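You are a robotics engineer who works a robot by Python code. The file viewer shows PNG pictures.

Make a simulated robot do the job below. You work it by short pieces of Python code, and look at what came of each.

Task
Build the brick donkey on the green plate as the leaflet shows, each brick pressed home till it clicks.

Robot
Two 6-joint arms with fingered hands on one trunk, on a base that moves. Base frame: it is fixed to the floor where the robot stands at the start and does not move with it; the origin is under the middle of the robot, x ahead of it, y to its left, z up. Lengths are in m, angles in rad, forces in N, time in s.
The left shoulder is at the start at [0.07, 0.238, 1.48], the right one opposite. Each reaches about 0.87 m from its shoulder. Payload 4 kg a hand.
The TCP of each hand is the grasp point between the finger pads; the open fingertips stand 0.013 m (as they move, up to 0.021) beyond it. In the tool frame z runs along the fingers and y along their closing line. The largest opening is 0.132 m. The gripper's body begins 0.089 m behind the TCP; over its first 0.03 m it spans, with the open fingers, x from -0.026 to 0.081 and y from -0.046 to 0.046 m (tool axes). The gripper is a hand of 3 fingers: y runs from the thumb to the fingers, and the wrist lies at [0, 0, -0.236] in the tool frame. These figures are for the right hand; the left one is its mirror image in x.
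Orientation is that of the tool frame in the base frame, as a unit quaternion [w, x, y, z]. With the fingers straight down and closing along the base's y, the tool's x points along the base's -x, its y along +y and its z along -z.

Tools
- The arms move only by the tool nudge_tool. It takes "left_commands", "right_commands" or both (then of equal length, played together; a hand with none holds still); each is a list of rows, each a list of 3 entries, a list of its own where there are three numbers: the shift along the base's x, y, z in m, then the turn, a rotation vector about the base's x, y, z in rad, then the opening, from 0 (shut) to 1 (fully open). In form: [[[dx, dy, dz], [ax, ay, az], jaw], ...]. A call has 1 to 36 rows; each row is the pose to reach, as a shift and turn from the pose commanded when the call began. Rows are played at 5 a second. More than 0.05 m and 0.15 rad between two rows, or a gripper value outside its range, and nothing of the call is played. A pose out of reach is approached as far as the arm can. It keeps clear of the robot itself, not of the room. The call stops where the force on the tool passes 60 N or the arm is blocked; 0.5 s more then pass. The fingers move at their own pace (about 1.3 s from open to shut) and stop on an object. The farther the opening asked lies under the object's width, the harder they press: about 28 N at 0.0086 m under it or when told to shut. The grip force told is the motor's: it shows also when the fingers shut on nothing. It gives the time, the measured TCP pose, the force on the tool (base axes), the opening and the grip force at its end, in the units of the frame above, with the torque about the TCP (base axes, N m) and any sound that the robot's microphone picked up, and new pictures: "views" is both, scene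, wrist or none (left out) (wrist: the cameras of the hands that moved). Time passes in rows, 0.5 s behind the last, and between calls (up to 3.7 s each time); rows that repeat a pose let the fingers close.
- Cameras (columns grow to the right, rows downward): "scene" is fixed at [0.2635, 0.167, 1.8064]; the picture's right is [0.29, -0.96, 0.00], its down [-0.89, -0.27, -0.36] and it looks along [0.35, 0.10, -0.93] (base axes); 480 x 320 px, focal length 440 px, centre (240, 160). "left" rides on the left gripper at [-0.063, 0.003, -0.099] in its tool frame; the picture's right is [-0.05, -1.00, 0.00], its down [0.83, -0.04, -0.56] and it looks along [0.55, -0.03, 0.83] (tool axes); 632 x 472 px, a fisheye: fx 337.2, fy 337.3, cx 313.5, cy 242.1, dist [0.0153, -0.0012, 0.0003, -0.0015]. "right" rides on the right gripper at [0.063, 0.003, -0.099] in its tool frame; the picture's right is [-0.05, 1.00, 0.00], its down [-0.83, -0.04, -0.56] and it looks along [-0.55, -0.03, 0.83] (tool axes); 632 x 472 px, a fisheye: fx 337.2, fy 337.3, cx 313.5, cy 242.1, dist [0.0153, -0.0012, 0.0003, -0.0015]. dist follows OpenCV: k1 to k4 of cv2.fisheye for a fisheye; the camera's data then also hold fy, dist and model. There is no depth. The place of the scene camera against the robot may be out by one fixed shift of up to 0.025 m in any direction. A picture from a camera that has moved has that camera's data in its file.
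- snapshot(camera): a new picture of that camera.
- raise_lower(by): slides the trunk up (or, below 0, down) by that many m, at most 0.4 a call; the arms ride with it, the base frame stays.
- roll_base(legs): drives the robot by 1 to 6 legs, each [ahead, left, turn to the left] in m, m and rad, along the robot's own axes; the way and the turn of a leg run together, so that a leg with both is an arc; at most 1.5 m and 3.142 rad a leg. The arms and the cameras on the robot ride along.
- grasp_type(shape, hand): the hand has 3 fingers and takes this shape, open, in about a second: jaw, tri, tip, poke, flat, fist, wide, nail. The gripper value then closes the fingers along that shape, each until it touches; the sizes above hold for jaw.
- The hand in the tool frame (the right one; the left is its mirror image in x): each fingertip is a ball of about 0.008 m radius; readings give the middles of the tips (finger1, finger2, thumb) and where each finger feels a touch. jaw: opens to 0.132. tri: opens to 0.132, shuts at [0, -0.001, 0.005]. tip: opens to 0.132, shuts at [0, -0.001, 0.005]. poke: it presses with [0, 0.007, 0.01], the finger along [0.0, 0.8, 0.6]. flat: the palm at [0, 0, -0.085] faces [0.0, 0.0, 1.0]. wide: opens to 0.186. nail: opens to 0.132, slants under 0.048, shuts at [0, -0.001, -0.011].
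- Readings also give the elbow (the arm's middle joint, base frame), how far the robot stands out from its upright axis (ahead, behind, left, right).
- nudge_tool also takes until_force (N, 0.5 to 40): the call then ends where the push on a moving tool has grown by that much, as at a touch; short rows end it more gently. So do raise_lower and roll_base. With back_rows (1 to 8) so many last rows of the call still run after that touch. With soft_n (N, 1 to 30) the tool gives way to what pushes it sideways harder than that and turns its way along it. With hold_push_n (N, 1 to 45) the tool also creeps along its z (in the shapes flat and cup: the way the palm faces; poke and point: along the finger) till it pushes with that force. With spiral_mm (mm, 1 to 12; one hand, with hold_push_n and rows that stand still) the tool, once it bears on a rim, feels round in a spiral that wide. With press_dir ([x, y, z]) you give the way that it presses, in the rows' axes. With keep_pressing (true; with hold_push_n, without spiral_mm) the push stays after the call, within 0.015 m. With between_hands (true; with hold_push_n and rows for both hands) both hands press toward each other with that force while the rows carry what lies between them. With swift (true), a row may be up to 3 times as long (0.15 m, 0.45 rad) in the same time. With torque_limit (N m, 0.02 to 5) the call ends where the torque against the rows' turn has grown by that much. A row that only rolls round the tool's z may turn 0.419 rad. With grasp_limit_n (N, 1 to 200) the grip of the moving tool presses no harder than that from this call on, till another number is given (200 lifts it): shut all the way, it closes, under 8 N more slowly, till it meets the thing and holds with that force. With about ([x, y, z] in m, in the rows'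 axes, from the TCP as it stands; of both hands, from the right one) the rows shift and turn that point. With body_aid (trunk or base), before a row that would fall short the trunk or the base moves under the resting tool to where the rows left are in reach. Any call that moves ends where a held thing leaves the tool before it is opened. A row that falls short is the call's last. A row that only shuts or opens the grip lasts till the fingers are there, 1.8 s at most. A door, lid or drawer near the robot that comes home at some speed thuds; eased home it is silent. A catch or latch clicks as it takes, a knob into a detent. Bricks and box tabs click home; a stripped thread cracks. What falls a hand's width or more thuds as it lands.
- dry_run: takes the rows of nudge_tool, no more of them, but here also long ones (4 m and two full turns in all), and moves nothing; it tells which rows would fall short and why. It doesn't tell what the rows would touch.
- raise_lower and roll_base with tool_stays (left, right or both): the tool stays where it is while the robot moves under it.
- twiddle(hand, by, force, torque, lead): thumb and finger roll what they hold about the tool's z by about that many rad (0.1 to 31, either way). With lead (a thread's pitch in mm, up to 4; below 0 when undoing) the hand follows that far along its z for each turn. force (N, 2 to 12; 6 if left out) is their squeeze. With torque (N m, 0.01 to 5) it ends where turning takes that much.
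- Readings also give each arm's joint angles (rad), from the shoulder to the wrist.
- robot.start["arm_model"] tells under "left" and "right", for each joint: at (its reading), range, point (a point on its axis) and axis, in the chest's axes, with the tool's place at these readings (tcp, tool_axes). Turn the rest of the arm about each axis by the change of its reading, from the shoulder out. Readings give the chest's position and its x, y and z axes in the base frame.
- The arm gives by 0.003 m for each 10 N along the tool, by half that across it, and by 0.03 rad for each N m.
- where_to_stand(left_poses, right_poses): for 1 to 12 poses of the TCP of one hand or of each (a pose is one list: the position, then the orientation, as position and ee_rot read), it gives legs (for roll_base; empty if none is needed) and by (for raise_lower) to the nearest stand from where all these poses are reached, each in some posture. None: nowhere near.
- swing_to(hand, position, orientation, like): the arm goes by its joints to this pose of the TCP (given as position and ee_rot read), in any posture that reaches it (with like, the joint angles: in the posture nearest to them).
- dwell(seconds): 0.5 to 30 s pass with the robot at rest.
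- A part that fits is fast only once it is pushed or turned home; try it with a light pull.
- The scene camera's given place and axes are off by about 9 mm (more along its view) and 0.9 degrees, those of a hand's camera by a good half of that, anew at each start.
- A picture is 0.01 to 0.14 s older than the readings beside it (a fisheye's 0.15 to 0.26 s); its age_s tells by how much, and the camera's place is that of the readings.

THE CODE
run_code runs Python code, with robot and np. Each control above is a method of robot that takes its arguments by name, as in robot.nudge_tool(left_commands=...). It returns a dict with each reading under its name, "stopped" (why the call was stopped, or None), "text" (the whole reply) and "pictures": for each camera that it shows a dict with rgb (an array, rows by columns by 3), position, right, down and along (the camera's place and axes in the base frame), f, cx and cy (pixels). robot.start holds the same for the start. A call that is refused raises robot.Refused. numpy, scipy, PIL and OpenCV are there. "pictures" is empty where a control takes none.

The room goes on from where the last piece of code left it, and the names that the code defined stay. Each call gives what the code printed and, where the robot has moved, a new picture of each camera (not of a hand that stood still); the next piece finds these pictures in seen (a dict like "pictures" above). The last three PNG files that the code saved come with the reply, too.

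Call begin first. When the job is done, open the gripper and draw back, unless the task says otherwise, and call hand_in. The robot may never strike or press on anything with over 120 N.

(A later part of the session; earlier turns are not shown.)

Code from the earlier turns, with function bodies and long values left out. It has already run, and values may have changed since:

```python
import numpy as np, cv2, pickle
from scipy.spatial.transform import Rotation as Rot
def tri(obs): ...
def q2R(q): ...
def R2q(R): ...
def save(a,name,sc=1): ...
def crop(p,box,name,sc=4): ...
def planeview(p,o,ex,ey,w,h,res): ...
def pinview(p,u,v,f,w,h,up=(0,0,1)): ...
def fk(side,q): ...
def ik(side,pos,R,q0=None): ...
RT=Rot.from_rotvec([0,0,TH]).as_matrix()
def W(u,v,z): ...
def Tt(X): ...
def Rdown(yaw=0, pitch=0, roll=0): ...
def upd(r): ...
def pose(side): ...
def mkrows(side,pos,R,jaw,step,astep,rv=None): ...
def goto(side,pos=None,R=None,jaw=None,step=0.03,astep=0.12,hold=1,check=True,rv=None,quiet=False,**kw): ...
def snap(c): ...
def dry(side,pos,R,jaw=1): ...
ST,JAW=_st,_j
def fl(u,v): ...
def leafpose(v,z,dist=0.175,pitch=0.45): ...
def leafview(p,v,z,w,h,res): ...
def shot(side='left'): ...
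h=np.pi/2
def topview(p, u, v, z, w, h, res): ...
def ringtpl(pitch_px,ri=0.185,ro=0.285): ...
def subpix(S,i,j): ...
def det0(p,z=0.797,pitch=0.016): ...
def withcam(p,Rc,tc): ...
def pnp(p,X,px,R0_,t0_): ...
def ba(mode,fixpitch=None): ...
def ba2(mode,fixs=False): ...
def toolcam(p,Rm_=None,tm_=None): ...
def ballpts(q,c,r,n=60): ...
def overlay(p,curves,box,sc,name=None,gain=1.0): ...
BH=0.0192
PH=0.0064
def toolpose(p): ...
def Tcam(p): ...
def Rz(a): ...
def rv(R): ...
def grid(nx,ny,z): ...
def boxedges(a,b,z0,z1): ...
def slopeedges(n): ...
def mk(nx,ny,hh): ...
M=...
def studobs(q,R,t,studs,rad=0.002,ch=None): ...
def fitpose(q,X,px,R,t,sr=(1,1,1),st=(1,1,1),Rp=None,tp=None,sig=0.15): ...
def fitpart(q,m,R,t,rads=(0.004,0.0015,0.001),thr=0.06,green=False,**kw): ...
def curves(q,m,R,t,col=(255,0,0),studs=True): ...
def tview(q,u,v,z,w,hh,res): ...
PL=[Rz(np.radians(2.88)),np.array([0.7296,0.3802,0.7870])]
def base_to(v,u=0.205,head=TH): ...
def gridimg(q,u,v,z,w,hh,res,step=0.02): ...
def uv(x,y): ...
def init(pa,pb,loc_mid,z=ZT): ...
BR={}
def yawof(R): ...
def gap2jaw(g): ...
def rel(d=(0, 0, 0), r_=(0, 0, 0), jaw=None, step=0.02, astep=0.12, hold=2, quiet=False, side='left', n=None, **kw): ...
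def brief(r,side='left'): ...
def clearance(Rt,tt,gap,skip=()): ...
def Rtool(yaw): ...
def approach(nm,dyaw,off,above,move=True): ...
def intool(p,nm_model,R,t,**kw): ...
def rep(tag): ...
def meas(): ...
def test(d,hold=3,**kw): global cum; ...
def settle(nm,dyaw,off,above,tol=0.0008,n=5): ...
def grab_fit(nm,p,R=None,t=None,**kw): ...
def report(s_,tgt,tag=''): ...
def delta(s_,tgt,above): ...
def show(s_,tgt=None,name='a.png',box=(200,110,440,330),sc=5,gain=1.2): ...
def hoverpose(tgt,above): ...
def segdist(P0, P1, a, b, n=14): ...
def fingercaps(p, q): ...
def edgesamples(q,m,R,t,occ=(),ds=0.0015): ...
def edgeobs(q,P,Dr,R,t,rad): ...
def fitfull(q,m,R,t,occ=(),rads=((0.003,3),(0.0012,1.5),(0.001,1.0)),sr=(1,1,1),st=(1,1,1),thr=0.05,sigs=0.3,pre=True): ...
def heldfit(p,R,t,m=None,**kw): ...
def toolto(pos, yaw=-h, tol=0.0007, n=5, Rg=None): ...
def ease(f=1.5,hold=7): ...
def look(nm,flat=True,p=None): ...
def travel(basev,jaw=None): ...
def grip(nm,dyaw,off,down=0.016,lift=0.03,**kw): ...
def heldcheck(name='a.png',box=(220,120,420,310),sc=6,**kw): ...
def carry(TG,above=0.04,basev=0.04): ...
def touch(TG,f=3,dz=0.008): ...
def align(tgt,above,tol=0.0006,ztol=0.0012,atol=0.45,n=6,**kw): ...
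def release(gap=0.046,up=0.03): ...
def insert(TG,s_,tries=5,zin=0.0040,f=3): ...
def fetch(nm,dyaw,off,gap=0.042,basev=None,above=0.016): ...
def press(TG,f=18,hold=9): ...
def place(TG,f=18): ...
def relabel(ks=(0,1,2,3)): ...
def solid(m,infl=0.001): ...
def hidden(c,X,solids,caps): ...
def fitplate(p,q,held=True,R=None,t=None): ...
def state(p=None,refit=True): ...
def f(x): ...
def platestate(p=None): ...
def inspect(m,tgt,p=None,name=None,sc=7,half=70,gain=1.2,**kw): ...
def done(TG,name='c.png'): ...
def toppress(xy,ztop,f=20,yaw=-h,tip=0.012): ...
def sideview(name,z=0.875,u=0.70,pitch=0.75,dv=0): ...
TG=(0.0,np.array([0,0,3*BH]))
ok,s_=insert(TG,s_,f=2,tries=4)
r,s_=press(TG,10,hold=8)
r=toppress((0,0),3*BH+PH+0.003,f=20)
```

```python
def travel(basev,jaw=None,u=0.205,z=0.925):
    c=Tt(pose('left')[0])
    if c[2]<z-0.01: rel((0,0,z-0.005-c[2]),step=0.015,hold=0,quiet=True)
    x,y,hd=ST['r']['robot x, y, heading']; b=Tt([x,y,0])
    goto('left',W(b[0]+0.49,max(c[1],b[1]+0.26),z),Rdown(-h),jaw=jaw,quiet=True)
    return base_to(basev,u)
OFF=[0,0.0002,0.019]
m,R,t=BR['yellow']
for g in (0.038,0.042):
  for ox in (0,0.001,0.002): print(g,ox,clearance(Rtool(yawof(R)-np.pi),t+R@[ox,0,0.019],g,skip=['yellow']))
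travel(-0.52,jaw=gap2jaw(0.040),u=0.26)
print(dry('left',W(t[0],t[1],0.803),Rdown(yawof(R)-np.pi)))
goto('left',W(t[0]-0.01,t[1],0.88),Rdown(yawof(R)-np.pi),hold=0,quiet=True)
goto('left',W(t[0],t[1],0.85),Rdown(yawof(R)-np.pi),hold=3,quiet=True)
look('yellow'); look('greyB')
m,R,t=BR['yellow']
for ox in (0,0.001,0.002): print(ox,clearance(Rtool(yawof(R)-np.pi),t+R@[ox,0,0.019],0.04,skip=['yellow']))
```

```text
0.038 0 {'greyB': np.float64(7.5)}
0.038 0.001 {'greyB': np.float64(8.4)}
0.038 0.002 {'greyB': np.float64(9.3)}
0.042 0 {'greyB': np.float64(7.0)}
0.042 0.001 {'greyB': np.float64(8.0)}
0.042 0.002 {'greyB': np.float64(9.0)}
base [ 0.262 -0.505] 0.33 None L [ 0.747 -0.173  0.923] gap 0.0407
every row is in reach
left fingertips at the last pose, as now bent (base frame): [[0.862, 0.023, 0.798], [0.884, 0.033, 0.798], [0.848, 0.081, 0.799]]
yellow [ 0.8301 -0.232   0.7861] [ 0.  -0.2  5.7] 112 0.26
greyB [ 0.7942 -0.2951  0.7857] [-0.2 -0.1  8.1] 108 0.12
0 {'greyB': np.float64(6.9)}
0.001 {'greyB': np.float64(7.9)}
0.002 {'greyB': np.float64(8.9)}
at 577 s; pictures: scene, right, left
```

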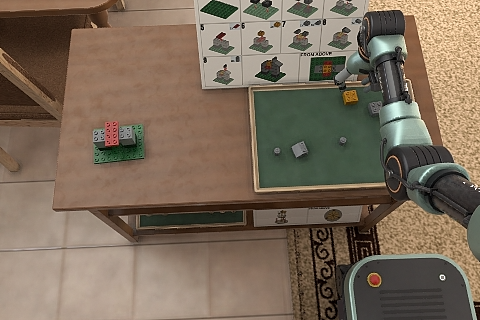

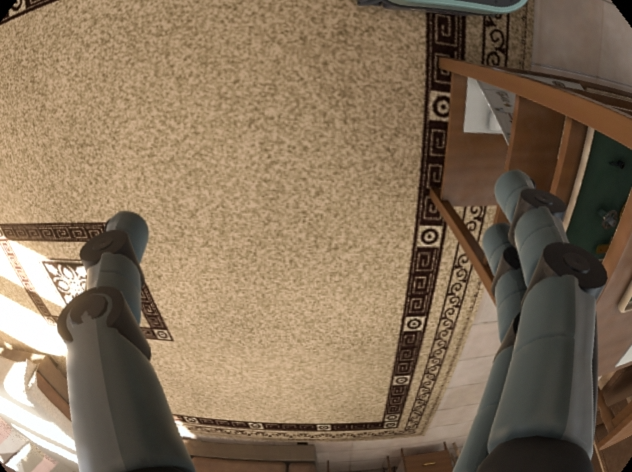

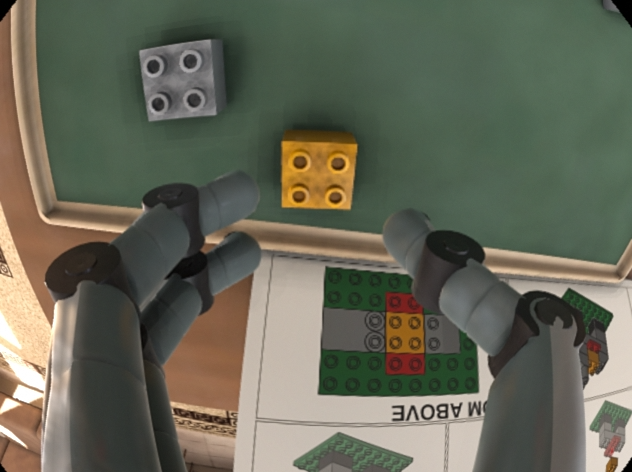

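```python
OFF=[0.0003,0.0002,0.0192]
settle('yellow',-np.pi,OFF,0.016,n=3,tol=0.001)
G=grip('yellow',-np.pi,OFF)
```

```text
yellow [ 0.8301 -0.232   0.7862] [ 0.  -0.3  5.7] 112 0.24
  delta mm [ -1.   -0.1 -30.3] deg [-0.   0.4  0.4]
yellow [ 0.8298 -0.2331  0.786 ] [-0.  -0.1  5.8] 108 0.28
  delta mm [-0.6 -1.1  1.2] deg [-0.  -0.2  0.2]
yellow [ 0.8299 -0.2338  0.7854] [ 0.  -0.2  5.7] 108 0.29
  delta mm [ 1.  -0.5 -0.7] deg [-0.1 -0.2  0.1]
left T [ 0.8304 -0.2333  0.8062] F [-0.5 -0.7 -0.1] M [0.02 0.03 0.05] gap 0.0407 grip 0.0 ['left_mean force: [-0.55, -0.25, 0.82]']
yellow [ 0.8298 -0.2329  0.786 ] [-0.  -0.1  5.6] 107 0.28
  delta mm [ 1.   0.4 -0.9] deg [-0.  -0.2 -0. ]
yellow [ 0.8302 -0.2333  0.7858] [ 0.  -0.2  5.6] 107 0.23
  delta mm [-0.4 -0.3 -0.2] deg [-0.  -0.2  0. ]
left T [ 0.8312 -0.233   0.8047] F [0.6 0.5 0.4] M [-0.03 -0.02  0.04] gap 0.0268 grip 28.1 ['left_mean force: [-0.08, 0.01, -0.02]', 'left_touch: [[-0.0108, 0.015, 0.0053], [0.0129, 0.0166, 0.0048], [0.0, -0.0164, 0.0034]]']
left T [ 0.831  -0.2337  0.8354] F [0.6 0.1 0. ] M [ 0.03  0.01 -0.02] gap 0.0268 grip 28.1 ['left_mean force: [-0.14, 0.02, 0.12]', 'left_touch: [[-0.0108, 0.0152, 0.0048], [0.0122, 0.016, 0.0051], [-0.0004, -0.0162, 0.0032]]']
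in hand [-0.17 -0.55 18.82] tilt [0.96 0.46 0.  ] yaw 1.43 82 0.22
at 588 s; pictures: scene, left, a.png
```

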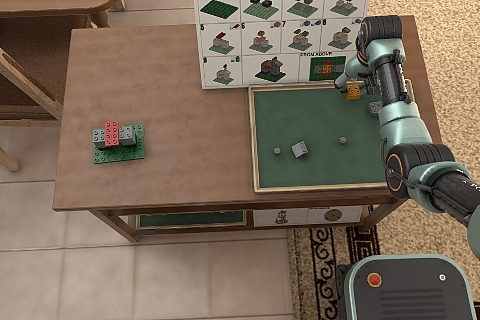

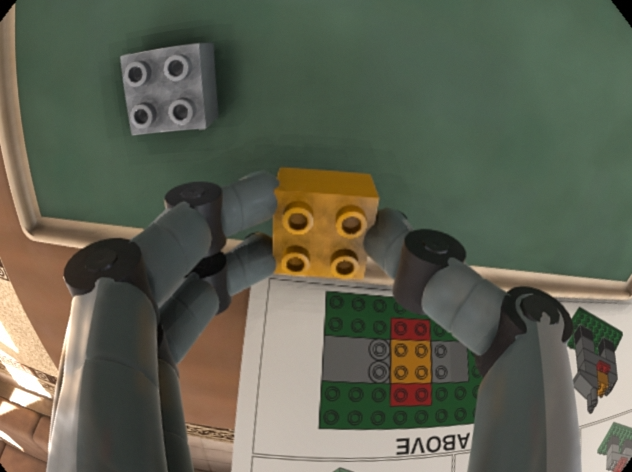

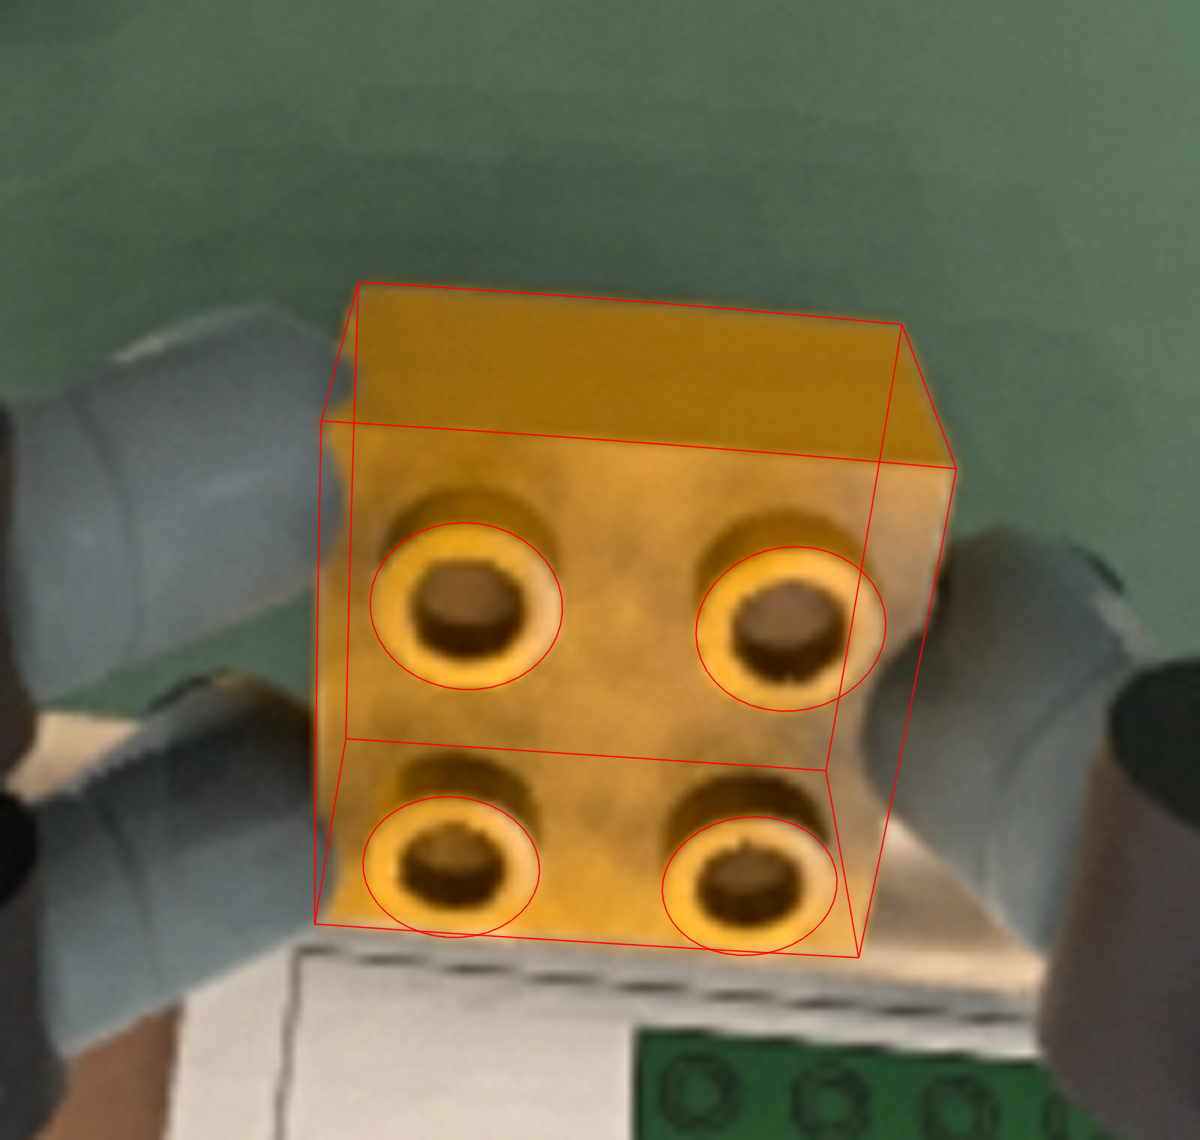

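```python
del BR['yellow']
goto('left',W(0.78,-0.225,0.87),None,hold=0,quiet=True)
TG=(0.0,np.array([0,0,3*BH+PH]))
carry(TG,above=0.03)
r,s_=place(TG)
```

```text
base [0.198 0.039] 0.332 None L [0.693 0.32  0.924] gap 0.0268
left T [0.7297 0.3786 0.8982] F [-0.6  0.4 -0.3] M [0.05 0.02 0.03] gap 0.0268 grip 27.9 ['left_mean force: [-0.04, 0.14, -0.28]', 'left_touch: [[-0.0103, 0.0153, 0.0049], [0.0123, 0.0165, 0.0045], [-0.0003, -0.0158, 0.0031]]']
align err mm [ 0.68 -1.57 29.3 ] deg [ 0.3  -0.25  0.02] | hand [ 0.13 -0.83 19.3 ] 80 0.4 | plate [0.7283 0.3808 0.7857] 4.39 12 0.18
align err mm [ 1.22  0.29 14.11] deg [-0.24 -0.18  0.15] | hand [ 0.03 -0.59 19.18] 82 0.27 | plate [0.7274 0.3799 0.7867] 4.35 12 0.23
align err mm [ 1.   -0.1  12.27] deg [-0.11 -0.12  0.18] | hand [-1.000e-02 -6.100e-01  1.913e+01] 82 0.28 | plate [0.7273 0.3798 0.7864] 4.38 13 0.18
align err mm [ 0.99 -0.12 12.25] deg [-0.12 -0.09  0.17] | hand [-0.02 -0.6  19.13] 82 0.26 | plate [0.7273 0.3798 0.7865] 4.38 13 0.17
align err mm [0.94 0.15 5.84] deg [ 0.49 -0.2   0.16] | hand [ 0.08 -0.88 19.27] 82 0.32 | plate [0.7277 0.3802 0.7867] 4.45 13 0.21
align err mm [-0.12  0.08  6.13] deg [-0.15 -0.05  0.25] | hand [ 0.06 -0.86 19.24] 82 0.3 | plate [0.7275 0.3804 0.7862] 4.34 13 0.23
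left T [0.7273 0.3803 0.8736] F [ 0.2 -0.2 -0.4] M [-0.   -0.01 -0.04] gap 0.027 grip 28.1 ['left_touch: [[-0.0107, 0.0153, 0.0045], [0.0121, 0.0145, 0.0046], [0.0, -0.0171, 0.0043]]', "stopped in row 5 (left hand): the force on the tool changed by as much as was asked; the commanded pose now lies on the row's line, as far along as the tool got"]
touch err mm [-1.02  0.71  4.65] deg [-0.71 -0.09  0.29] | hand [ 0.  -1.1 19.2] 84 0.27 | plate [0.7273 0.3795 0.7862] 4.36 13 0.17
  up err mm [-0.34 -0.94  5.85] deg [-0.75 -0.06  0.27] | hand [-0.   -1.05 19.2 ] 84 0.25 | plate [0.7276 0.38   0.7872] 4.31 13 0.19
left T [0.728  0.3788 0.8728] F [-0.9 -0.7 -0.3] M [-0.03  0.02 -0.01] gap 0.027 grip 27.6 ['left_touch: [[-0.012, 0.0149, 0.0048], [0.0119, 0.0151, 0.0052], [0.0004, -0.0174, 0.0041]]', "stopped in row 7 (left hand): the force on the tool changed by as much as was asked; the commanded pose now lies on the row's line, as far along as the tool got"]
touch err mm [-0.45 -0.11  3.52] deg [-0.66  0.02 -0.04] | hand [ 0.05 -1.19 19.32] 82 0.25 | plate [0.7275 0.3797 0.7861] 4.58 13 0.17
engaged True
left T [0.7273 0.3794 0.8678] F [-3.1  0.2 18. ] M [-0.02 -0.02 -0.01] gap 0.0284 grip 27.9 ['left_mean force: [-1.79, -0.76, 14.1]', 'left_touch: [[-0.0105, 0.0155, 0.0048], [0.0118, 0.0161, 0.0039], [-0.0002, -0.016, 0.0026]]', 'heard: click']
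pressed err mm [-0.47 -0.25  0.35] deg [-0.12 -0.05 -0.13] | hand [-0.26 -0.61 17.81] 84 0.27 | plate [0.727  0.3796 0.7859] 4.66 13 0.19
at 614 s; pictures: scene, right, left, a.png
```

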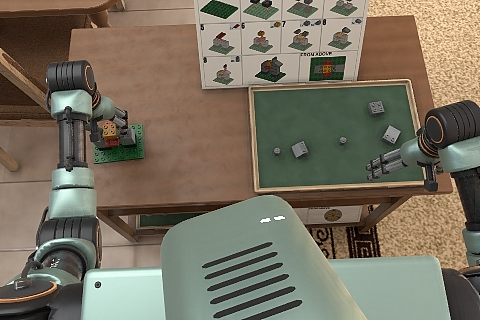

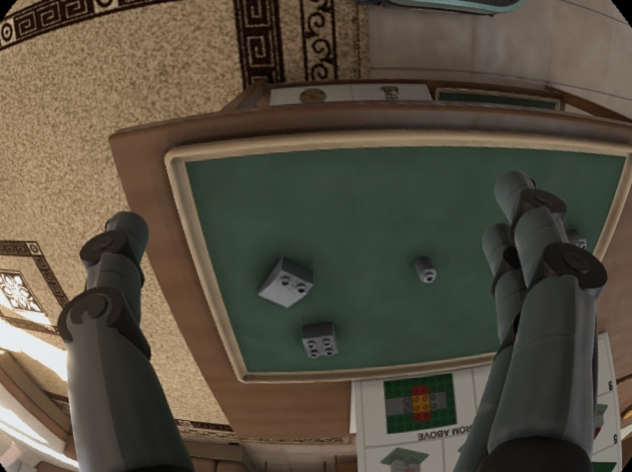

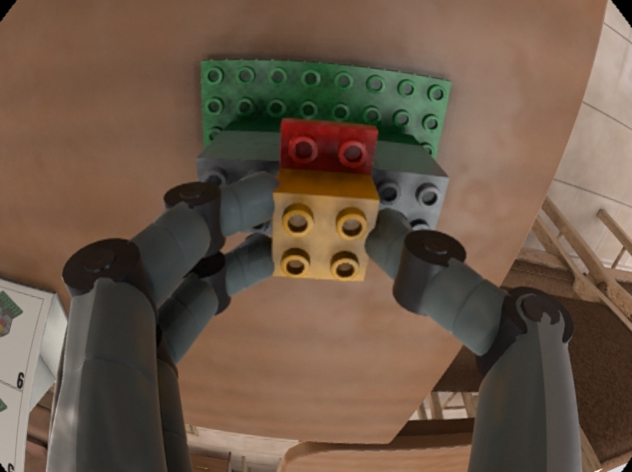

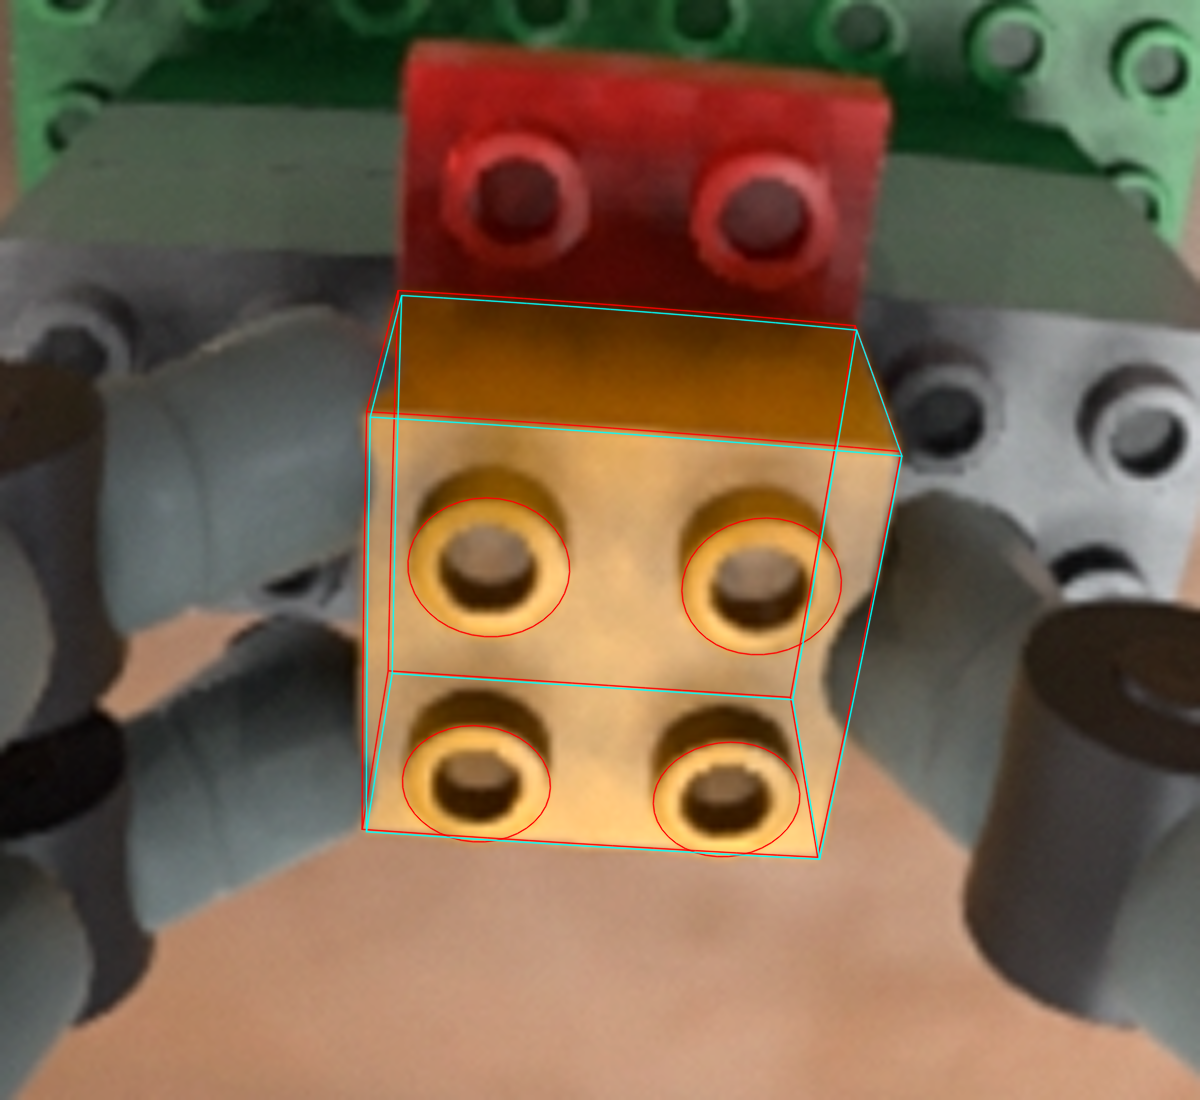

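```python
release(); done(TG)
OFF=[-0.0002,-0.0012,0.0203]
fetch('greyB',-h,OFF,basev=-0.57)
G=grip('greyB',-h,OFF)
```

```text
left T [0.7277 0.38   0.8699] F [0.9 0.3 2.2] M [ 0.03  0.01 -0.02] gap 0.0282 grip 27.9 ['left_mean force: [-0.42, 0.67, 4.26]', 'left_touch: [[-0.0118, 0.0145, 0.0057], [0.012, 0.0156, 0.0052], [-0.0001, -0.0164, 0.0033]]']
left T [0.7276 0.3793 0.8692] F [-0.   0.9 -0.1] M [ 0.    0.   -0.02] gap 0.0472 grip 0.0 ['left_mean force: [-0.2, 0.01, 0.91]']
left T [0.7258 0.3804 0.8957] F [-0.2  0.5 -0.8] M [ 0.03 -0.02 -0.03] gap 0.0472 grip 0.1 ['left_mean force: [0.2, 0.17, -0.14]']
inspect err mm [-0.46  0.01  0.21] deg [ 0.28 -0.19  0.05] 109 0.3 plate [0.7274 0.3793 0.7862] [-0.09  0.05  4.78] 13 0.19
base [ 0.21  -0.567] 0.339 None L [ 0.696 -0.221  0.924] gap 0.043
clear {'s3': np.float64(8.8)}
greyB [ 0.7951 -0.295   0.7865] [-0.   0.1  8.1] 102 0.2
  delta mm [  1.2  -1.2 -28.8] deg [ 0.1  0.1 -0.4]
greyB [ 0.7945 -0.296   0.7844] [0. 0. 8.] 103 0.22
  delta mm [ 0.9 -1.7 -1.5] deg [-0.  -0.1  0.1]
greyB [ 0.7939 -0.297   0.7854] [ 0.  -0.1  8.2] 104 0.24
  delta mm [ 0.3 -1.1  0.4] deg [ 0.  -0.   0.2]
left T [ 0.7954 -0.299   0.8053] F [ 0.4 -0.1  0.2] M [ 0.   -0.02 -0.02] gap 0.043 grip 0.0 ['left_mean force: [-0.14, 0.41, 0.52]']
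greyB [ 0.7948 -0.2976  0.7849] [-0.1 -0.   8.2] 101 0.24
  delta mm [-0.6  0.2 -0.7] deg [ 0.1 -0.   0.2]
left T [ 0.7952 -0.2993  0.8051] F [ 1.  -0.4  0.4] M [ 0.03 -0.    0.01] gap 0.0294 grip 27.9 ['left_mean force: [0.13, -0.14, 0.29]', 'left_touch: [[-0.0118, 0.0161, 0.0054], [0.0114, 0.0147, 0.0056], [-0.0004, -0.0161, 0.0025]]']
left T [ 0.7955 -0.2994  0.8343] F [-0.4  1.3 -0.3] M [-0.03  0.02 -0.02] gap 0.0294 grip 28.1 ['left_mean force: [-0.08, 0.31, 0.22]', 'left_touch: [[-0.0122, 0.0157, 0.0058], [0.0113, 0.0152, 0.0057], [0.0, -0.0159, 0.0034]]']
in hand [ 1.75 -0.8  19.7 ] tilt [ 1.47 -0.32  0.  ] yaw 89.44 76 0.29
at 640 s; pictures: scene, right, left, c.png, a.png
```

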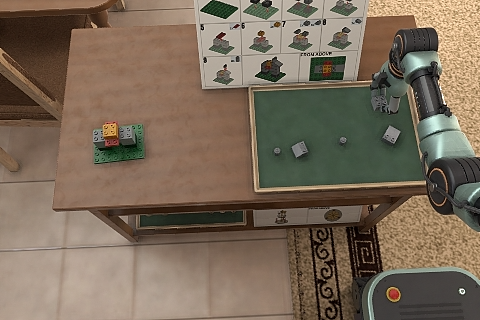

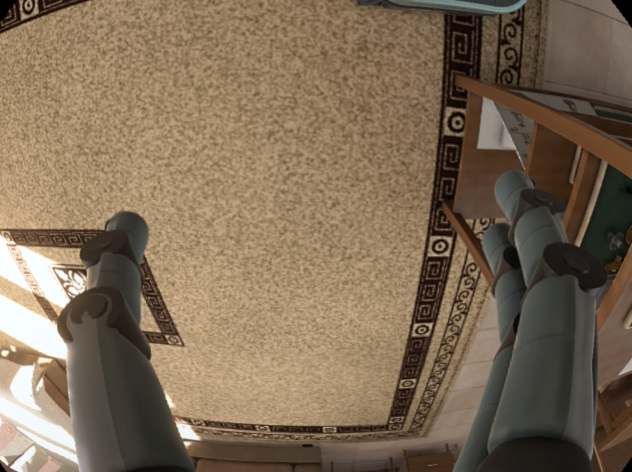

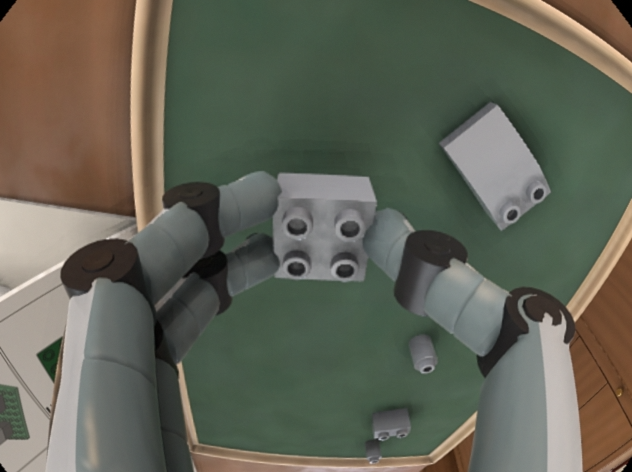

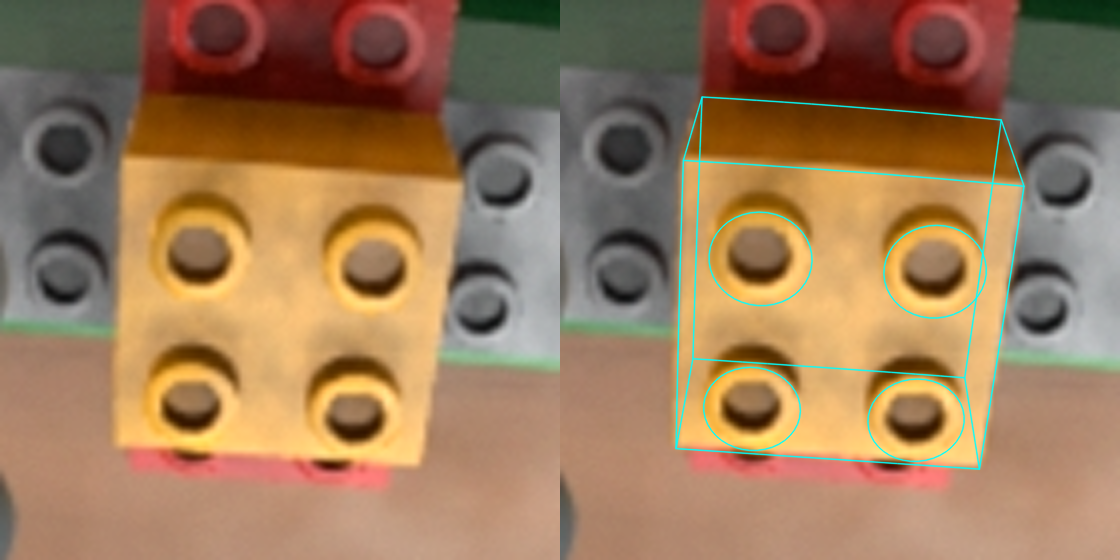

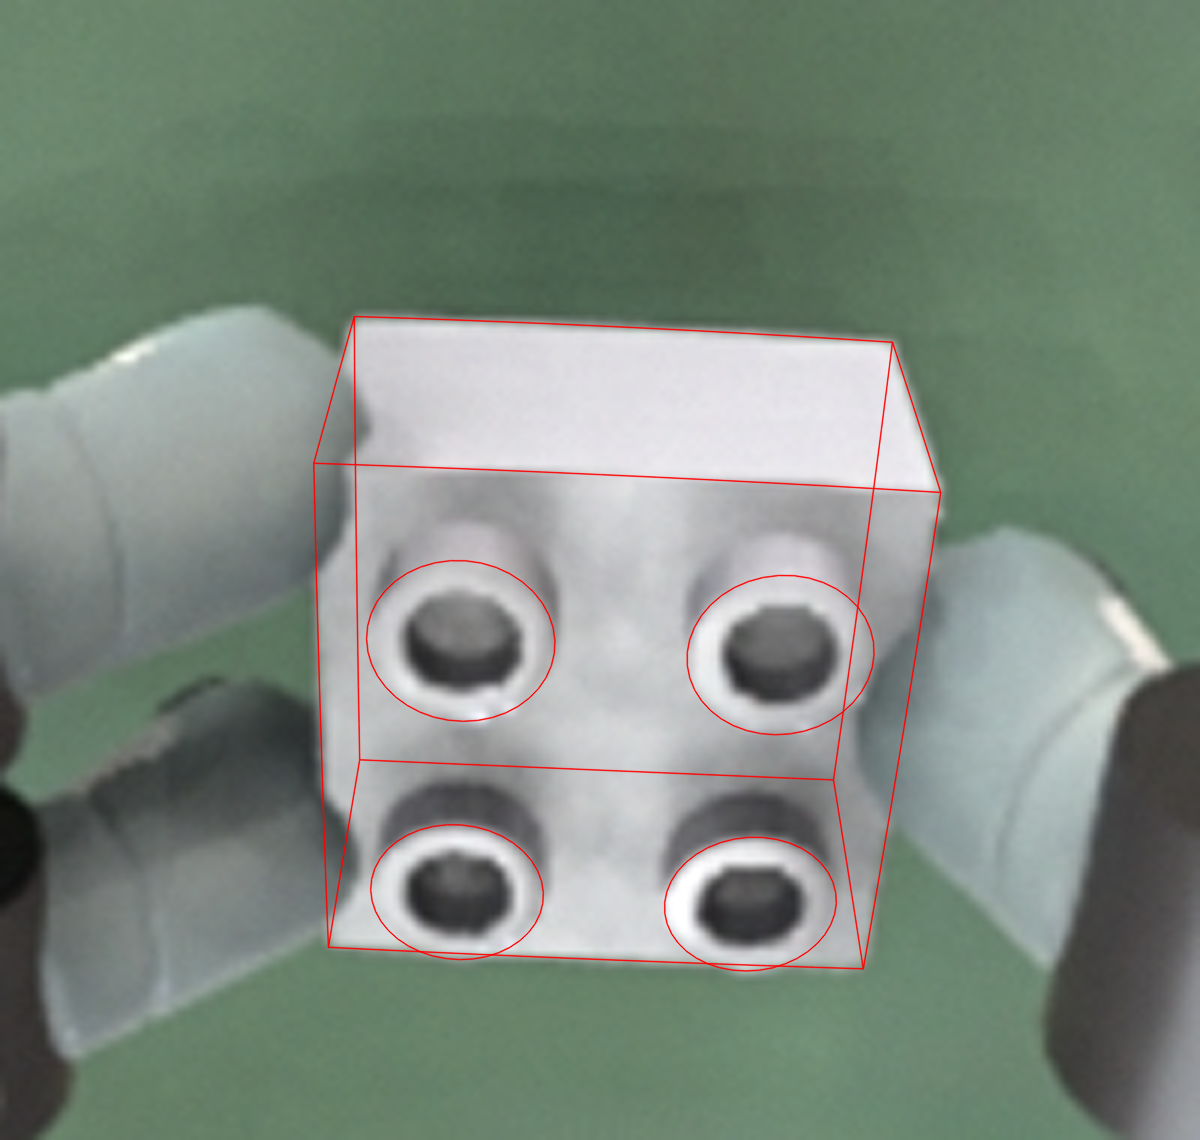

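```python
del BR['greyB']
TG=(0.0,np.array([0,-0.032,3*BH]))
def sh(TG,d): return (TG[0],TG[1]+np.array(d))
carry(sh(TG,(0,-0.005,0)),above=0.042)
s_=align(sh(TG,(0,-0.004,0)),0.036,tol=0.001,n=3)
r=rel((0,0,-0.028),step=0.002,until_force=3,hold=2)
TB=sh(TG,(0,-0.0004,0.0003))
s_=align(sh(TG,(0,-0.002,0)),0.007,tol=0.001,n=3)
s_=align(sh(TG,(0,-0.0007,0)),0.0065,n=4)
s_=touch(TB); show(s_,TG)
```

```text
base [0.201 0.056] 0.336 None L [0.695 0.322 0.925] gap 0.0291
left T [0.7293 0.3397 0.904 ] F [-1.5 -0.7  0.5] M [ 0.02  0.   -0.01] gap 0.0291 grip 27.5 ['left_mean force: [-0.13, 0.12, -0.13]', 'left_touch: [[-0.0125, 0.0162, 0.0056], [0.0106, 0.0151, 0.0056], [0.0, -0.0164, 0.0032]]']
align err mm [-1.96 -2.24 40.64] deg [ 0.08 -0.13 -0.19] | hand [ 1.75 -0.95 19.88] 73 0.39 | plate [0.7268 0.3802 0.786 ] 4.81 11 0.19
align err mm [-0.79 -0.84 36.34] deg [ 0.14 -0.26 -0.16] | hand [ 1.75 -0.91 19.89] 71 0.31 | plate [0.7268 0.3797 0.7874] 4.79 11 0.2
left T [0.7294 0.3398 0.8714] F [ 0.3 -0.4  0.1] M [-0.02 -0.   -0.04] gap 0.0293 grip 27.8 ['left_mean force: [-0.48, -0.06, -0.04]', 'left_touch: [[-0.0117, 0.0152, 0.0049], [0.0104, 0.0152, 0.0046], [-0.0007, -0.0162, 0.0029]]']
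align err mm [-2.09 -3.55  7.68] deg [ 0.36 -0.49 -0.  ] | hand [ 1.69 -0.97 19.55] 54 0.35 | plate [0.7269 0.3794 0.7867] 4.82 11 0.14
align err mm [-0.03  0.69  7.21] deg [-0.27  0.13  0.5 ] | hand [ 1.81 -1.01 20.  ] 71 0.36 | plate [0.7272 0.38   0.7862] 4.84 11 0.19
align err mm [-0.46 -0.21  7.76] deg [ 0.29  0.13 -0.01] | hand [ 1.75 -0.97 19.68] 70 0.31 | plate [0.7272 0.3798 0.787 ] 4.86 10 0.14
align err mm [-0.46 -1.5   7.76] deg [ 0.27  0.1  -0.03] | hand [ 1.75 -0.97 19.69] 71 0.32 | plate [0.7272 0.3798 0.787 ] 4.86 10 0.14
align err mm [ 0.69 -0.1   7.78] deg [0.36 0.23 0.08] | hand [ 1.79 -1.01 19.82] 71 0.32 | plate [0.727  0.3796 0.7871] 4.91 11 0.11
align err mm [-0.57 -0.82  7.18] deg [ 0.21  0.13 -0.03] | hand [ 1.75 -0.97 19.72] 70 0.32 | plate [0.7271 0.3801 0.7861] 4.97 10 0.15
align err mm [-0.41 -0.68  7.15] deg [ 0.24  0.15 -0.05] | hand [ 1.75 -0.96 19.78] 72 0.32 | plate [0.7271 0.3801 0.7862] 4.92 11 0.16
left T [0.7316 0.3443 0.8678] F [ 0.7 -0.1  0.4] M [-0.01 -0.02  0.  ] gap 0.0297 grip 28.2 ['left_touch: [[-0.0119, 0.015, 0.0044], [0.0111, 0.0154, 0.0034], [-0.0001, -0.0154, 0.0037]]', "stopped in row 5 (left hand): the force on the tool changed by as much as was asked; the commanded pose now lies on the row's line, as far along as the tool got"]
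touch err mm [ 0.13 -0.92  3.83] deg [0.75 0.46 0.14] | hand [ 2.06 -1.15 19.83] 70 0.36 | plate [0.7268 0.3798 0.7858] 4.88 10 0.2
at 661 s; pictures: scene, right, left, a.png
```

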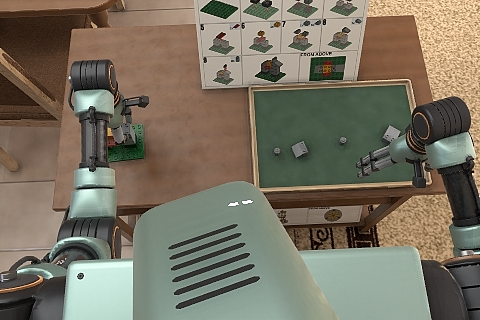

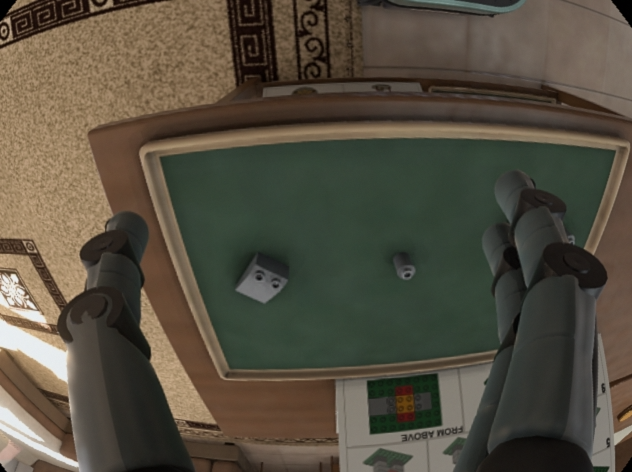

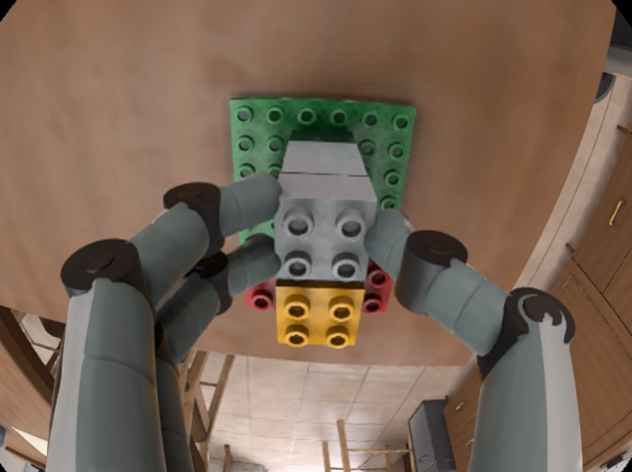

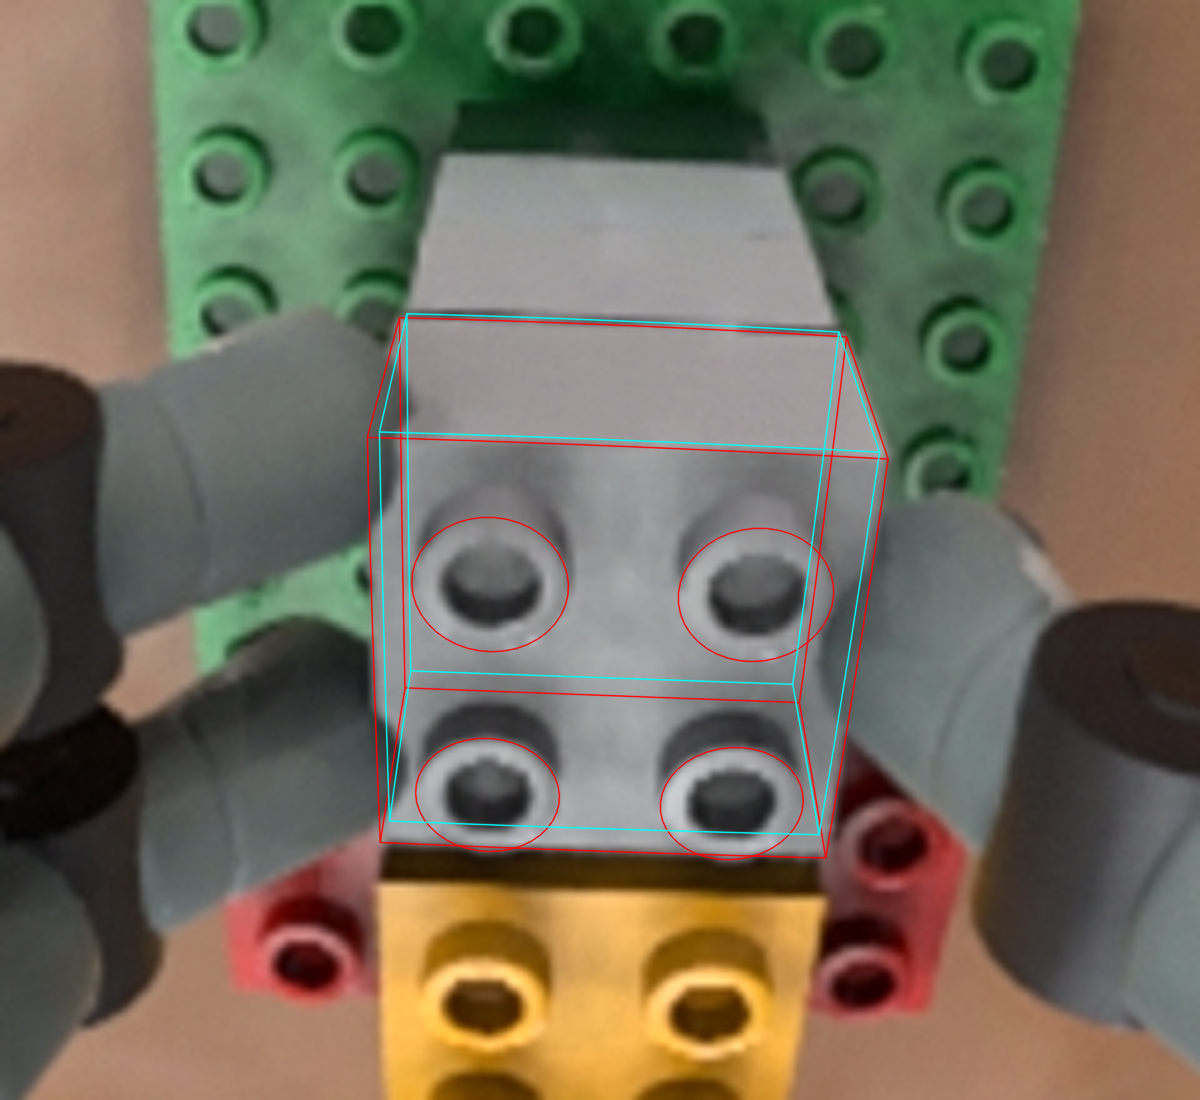

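```python
ok,s_=insert(TB,s_,zin=0.0037); print(ok)
if ok: r,s_=press(TB,18)
show(s_,TG)
```

```text
up err mm [ 0.28 -0.99  6.33] deg [0.38 0.03 0.06] | hand [ 1.74 -0.97 19.62] 73 0.3 | plate [0.7271 0.3807 0.7861] 4.84 11 0.12
left T [0.7292 0.3467 0.8672] F [-0.4 -0.4 -0.5] M [-0.01  0.   -0.03] gap 0.0297 grip 28.0 ['left_touch: [[-0.0124, 0.0154, 0.0031], [0.0114, 0.0149, 0.004], [0.0001, -0.0165, 0.0028]]', "stopped in row 9 (left hand): the force on the tool changed by as much as was asked; the commanded pose now lies on the row's line, as far along as the tool got"]
touch err mm [ 0.04 -0.05  3.28] deg [0.51 0.17 0.12] | hand [ 1.72 -1.05 19.57] 73 0.32 | plate [0.7249 0.3806 0.7861] 5.01 11 0.15
True
left T [0.7305 0.3455 0.8625] F [-4.1 -0.3 18.2] M [0.04 0.07 0.01] gap 0.0308 grip 27.9 ['left_mean force: [-2.2, -1.04, 13.95]', 'left_touch: [[-0.0119, 0.0153, 0.0039], [0.0113, 0.0146, 0.0036], [-0.0001, -0.0176, 0.0037]]', 'heard: click']
pressed err mm [ 0.04  0.04 -0.13] deg [ 0.16  0.21 -0.05] | hand [ 1.65 -1.41 18.31] 58 0.27 | plate [0.7263 0.3803 0.7859] 5.1 10 0.17
at 667 s; pictures: scene, left, a.png
```

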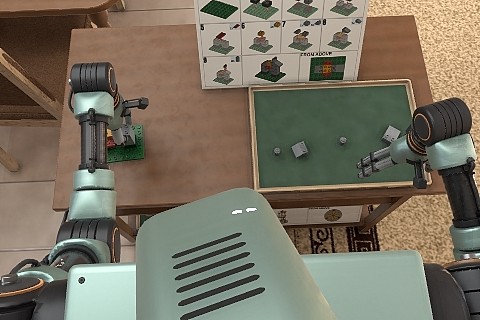

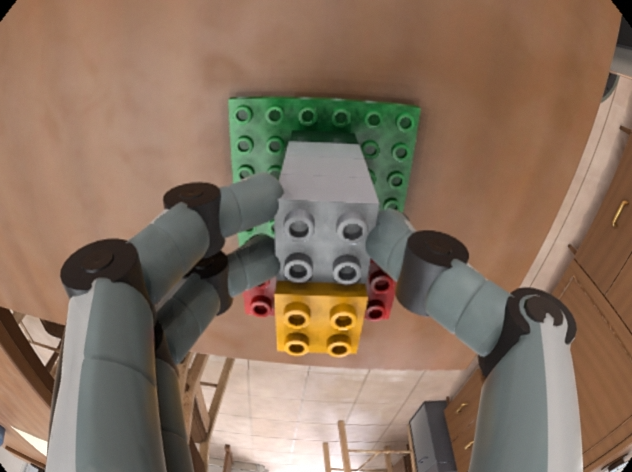

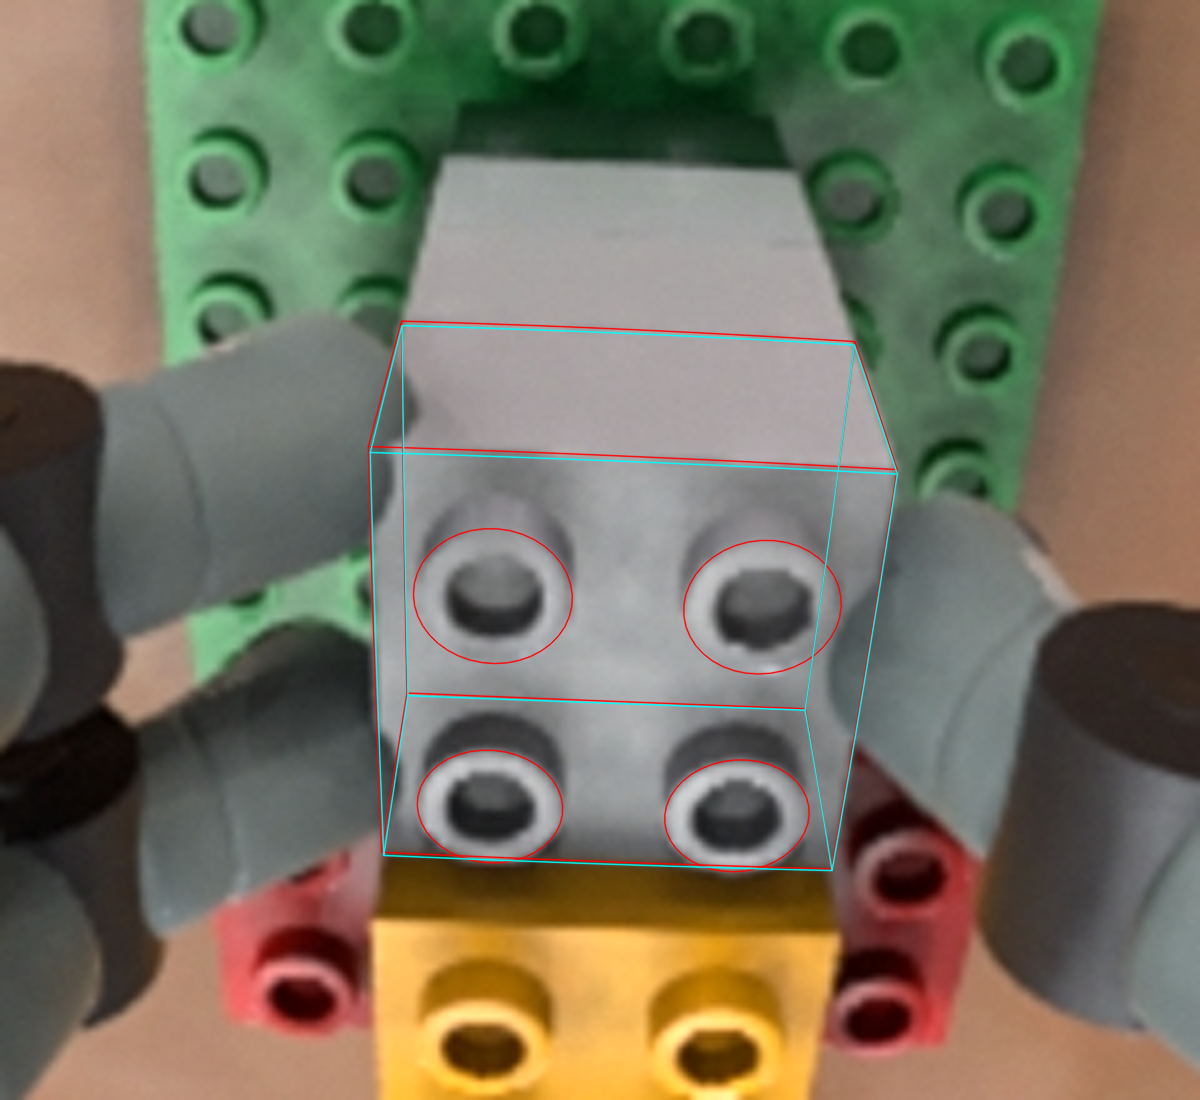

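```python
release(gap=0.044,up=0.035); done(TG)
def relR(dy): return Rtool(dy) if np.isscalar(dy) else dy
def approach(nm,dyaw,off,above,move=True):
    p,q,R1,t1=look(nm); Rt,tt=toolpose(p)
    Rg=Rz(yawof(R1))@relR(dyaw); tg=t1+Rz(yawof(R1))@np.array(off)+[0,0,above]
    d=tg-tt; r_=Rot.from_matrix(Rg@Rt.T).as_rotvec()
    print('  delta mm',np.round(d*1000,1),'deg',np.round(np.degrees(r_),1))
    if move: rel(d,r_,step=0.01,hold=3,quiet=True)
    return d,r_
def settle(nm,dyaw,off,above,tol=0.0008,n=5):
    for i in range(n):
        d,r_=approach(nm,dyaw,off,above,move=False)
        if np.abs(d).max()<tol and np.abs(r_).max()<0.012: return True
        if np.abs(r_).max()<0.005: r_=r_*0
        rel(d-np.clip(d,-.001,.001)*0.3,r_,step=0.005,hold=3,quiet=True)
    return False
def fetch(nm,dyaw,off,gap=0.042,basev=None,above=0.016,u=0.205):
    m,R,t=BR[nm]
    travel(t[1]-0.30 if basev is None else basev,jaw=gap2jaw(gap),u=u)
    Rg=Rz(yawof(R))@relR(dyaw); tg=t+Rz(yawof(R))@np.array(off)
    print('clear',clearance(Rg,tg,gap,skip=[nm]))
    goto('left',W(tg[0],tg[1],0.88),RT@Rg,hold=0,quiet=True)
    goto('left',W(tg[0],tg[1],0.85),RT@Rg,hold=3,quiet=True)
    settle(nm,dyaw,off,above,n=3,tol=0.001)
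def Rx(a): return Rot.from_rotvec([a,0,0]).as_matrix()
RS2=Rx(np.radians(19))@Rtool(h); OFF=[0.0002,-0.0008,0.0186]
fetch('s2',RS2,OFF,basev=-0.34,above=0.02)
p,q,R1,t1=look('s2'); overlay(q,curves(q,M['s2'],R1,t1),(220,90,420,290),6,'a.png',1.2);
```

```text
left T [0.7296 0.3463 0.8635] F [ 1.  -0.   2.2] M [ 0.02 -0.07 -0.01] gap 0.0303 grip 28.1 ['left_mean force: [-0.53, -0.12, 4.15]', 'left_touch: [[-0.0121, 0.0155, 0.0041], [0.0106, 0.0149, 0.0035], [-0.0005, -0.0155, 0.0031]]']
left T [0.7309 0.3461 0.8632] F [-1.  -0.9  0.4] M [ 0.03 -0.01 -0.01] gap 0.046 grip 0.0 ['left_mean force: [0.32, 0.26, 0.79]']
left T [0.7289 0.346  0.8969] F [-0.2 -0.2 -0.1] M [-0.05 -0.02  0.02] gap 0.046 grip 0.0 ['left_mean force: [-0.13, -0.24, -0.37]']
inspect err mm [ 0.14 -0.71  0.52] deg [-0.33  0.19 -0.44] 85 0.17 plate [0.7259 0.3796 0.787 ] [ 0.03 -0.    4.48] 12 0.17
base [ 0.211 -0.323] 0.342 None L [ 0.695 -0.036  0.925] gap 0.0425
clear {}
s2 [ 0.6859 -0.0875  0.7875] [-1.000e-01  2.000e-01 -1.616e+02] 71 0.38
  delta mm [ -1.4  -2.1 -24.2] deg [-0.2  0.1  0.1]
s2 [ 0.6868 -0.0867  0.7864] [   0.     0.2 -161.9] 55 0.49
  delta mm [ 1.4  2.  -1. ] deg [-0.3  0.  -0.2]
s2 [ 0.6865 -0.0853  0.787 ] [-1.000e-01  3.000e-01 -1.615e+02] 68 0.31
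  delta mm [-0.6  1.3 -0.5] deg [ 0.3 -0.   0.1]
s2 [ 0.6867 -0.0868  0.7884] [ 1.000e-01  3.000e-01 -1.617e+02] 67 0.51
at 685 s; pictures: scene, right, left, c.png, a.png
```

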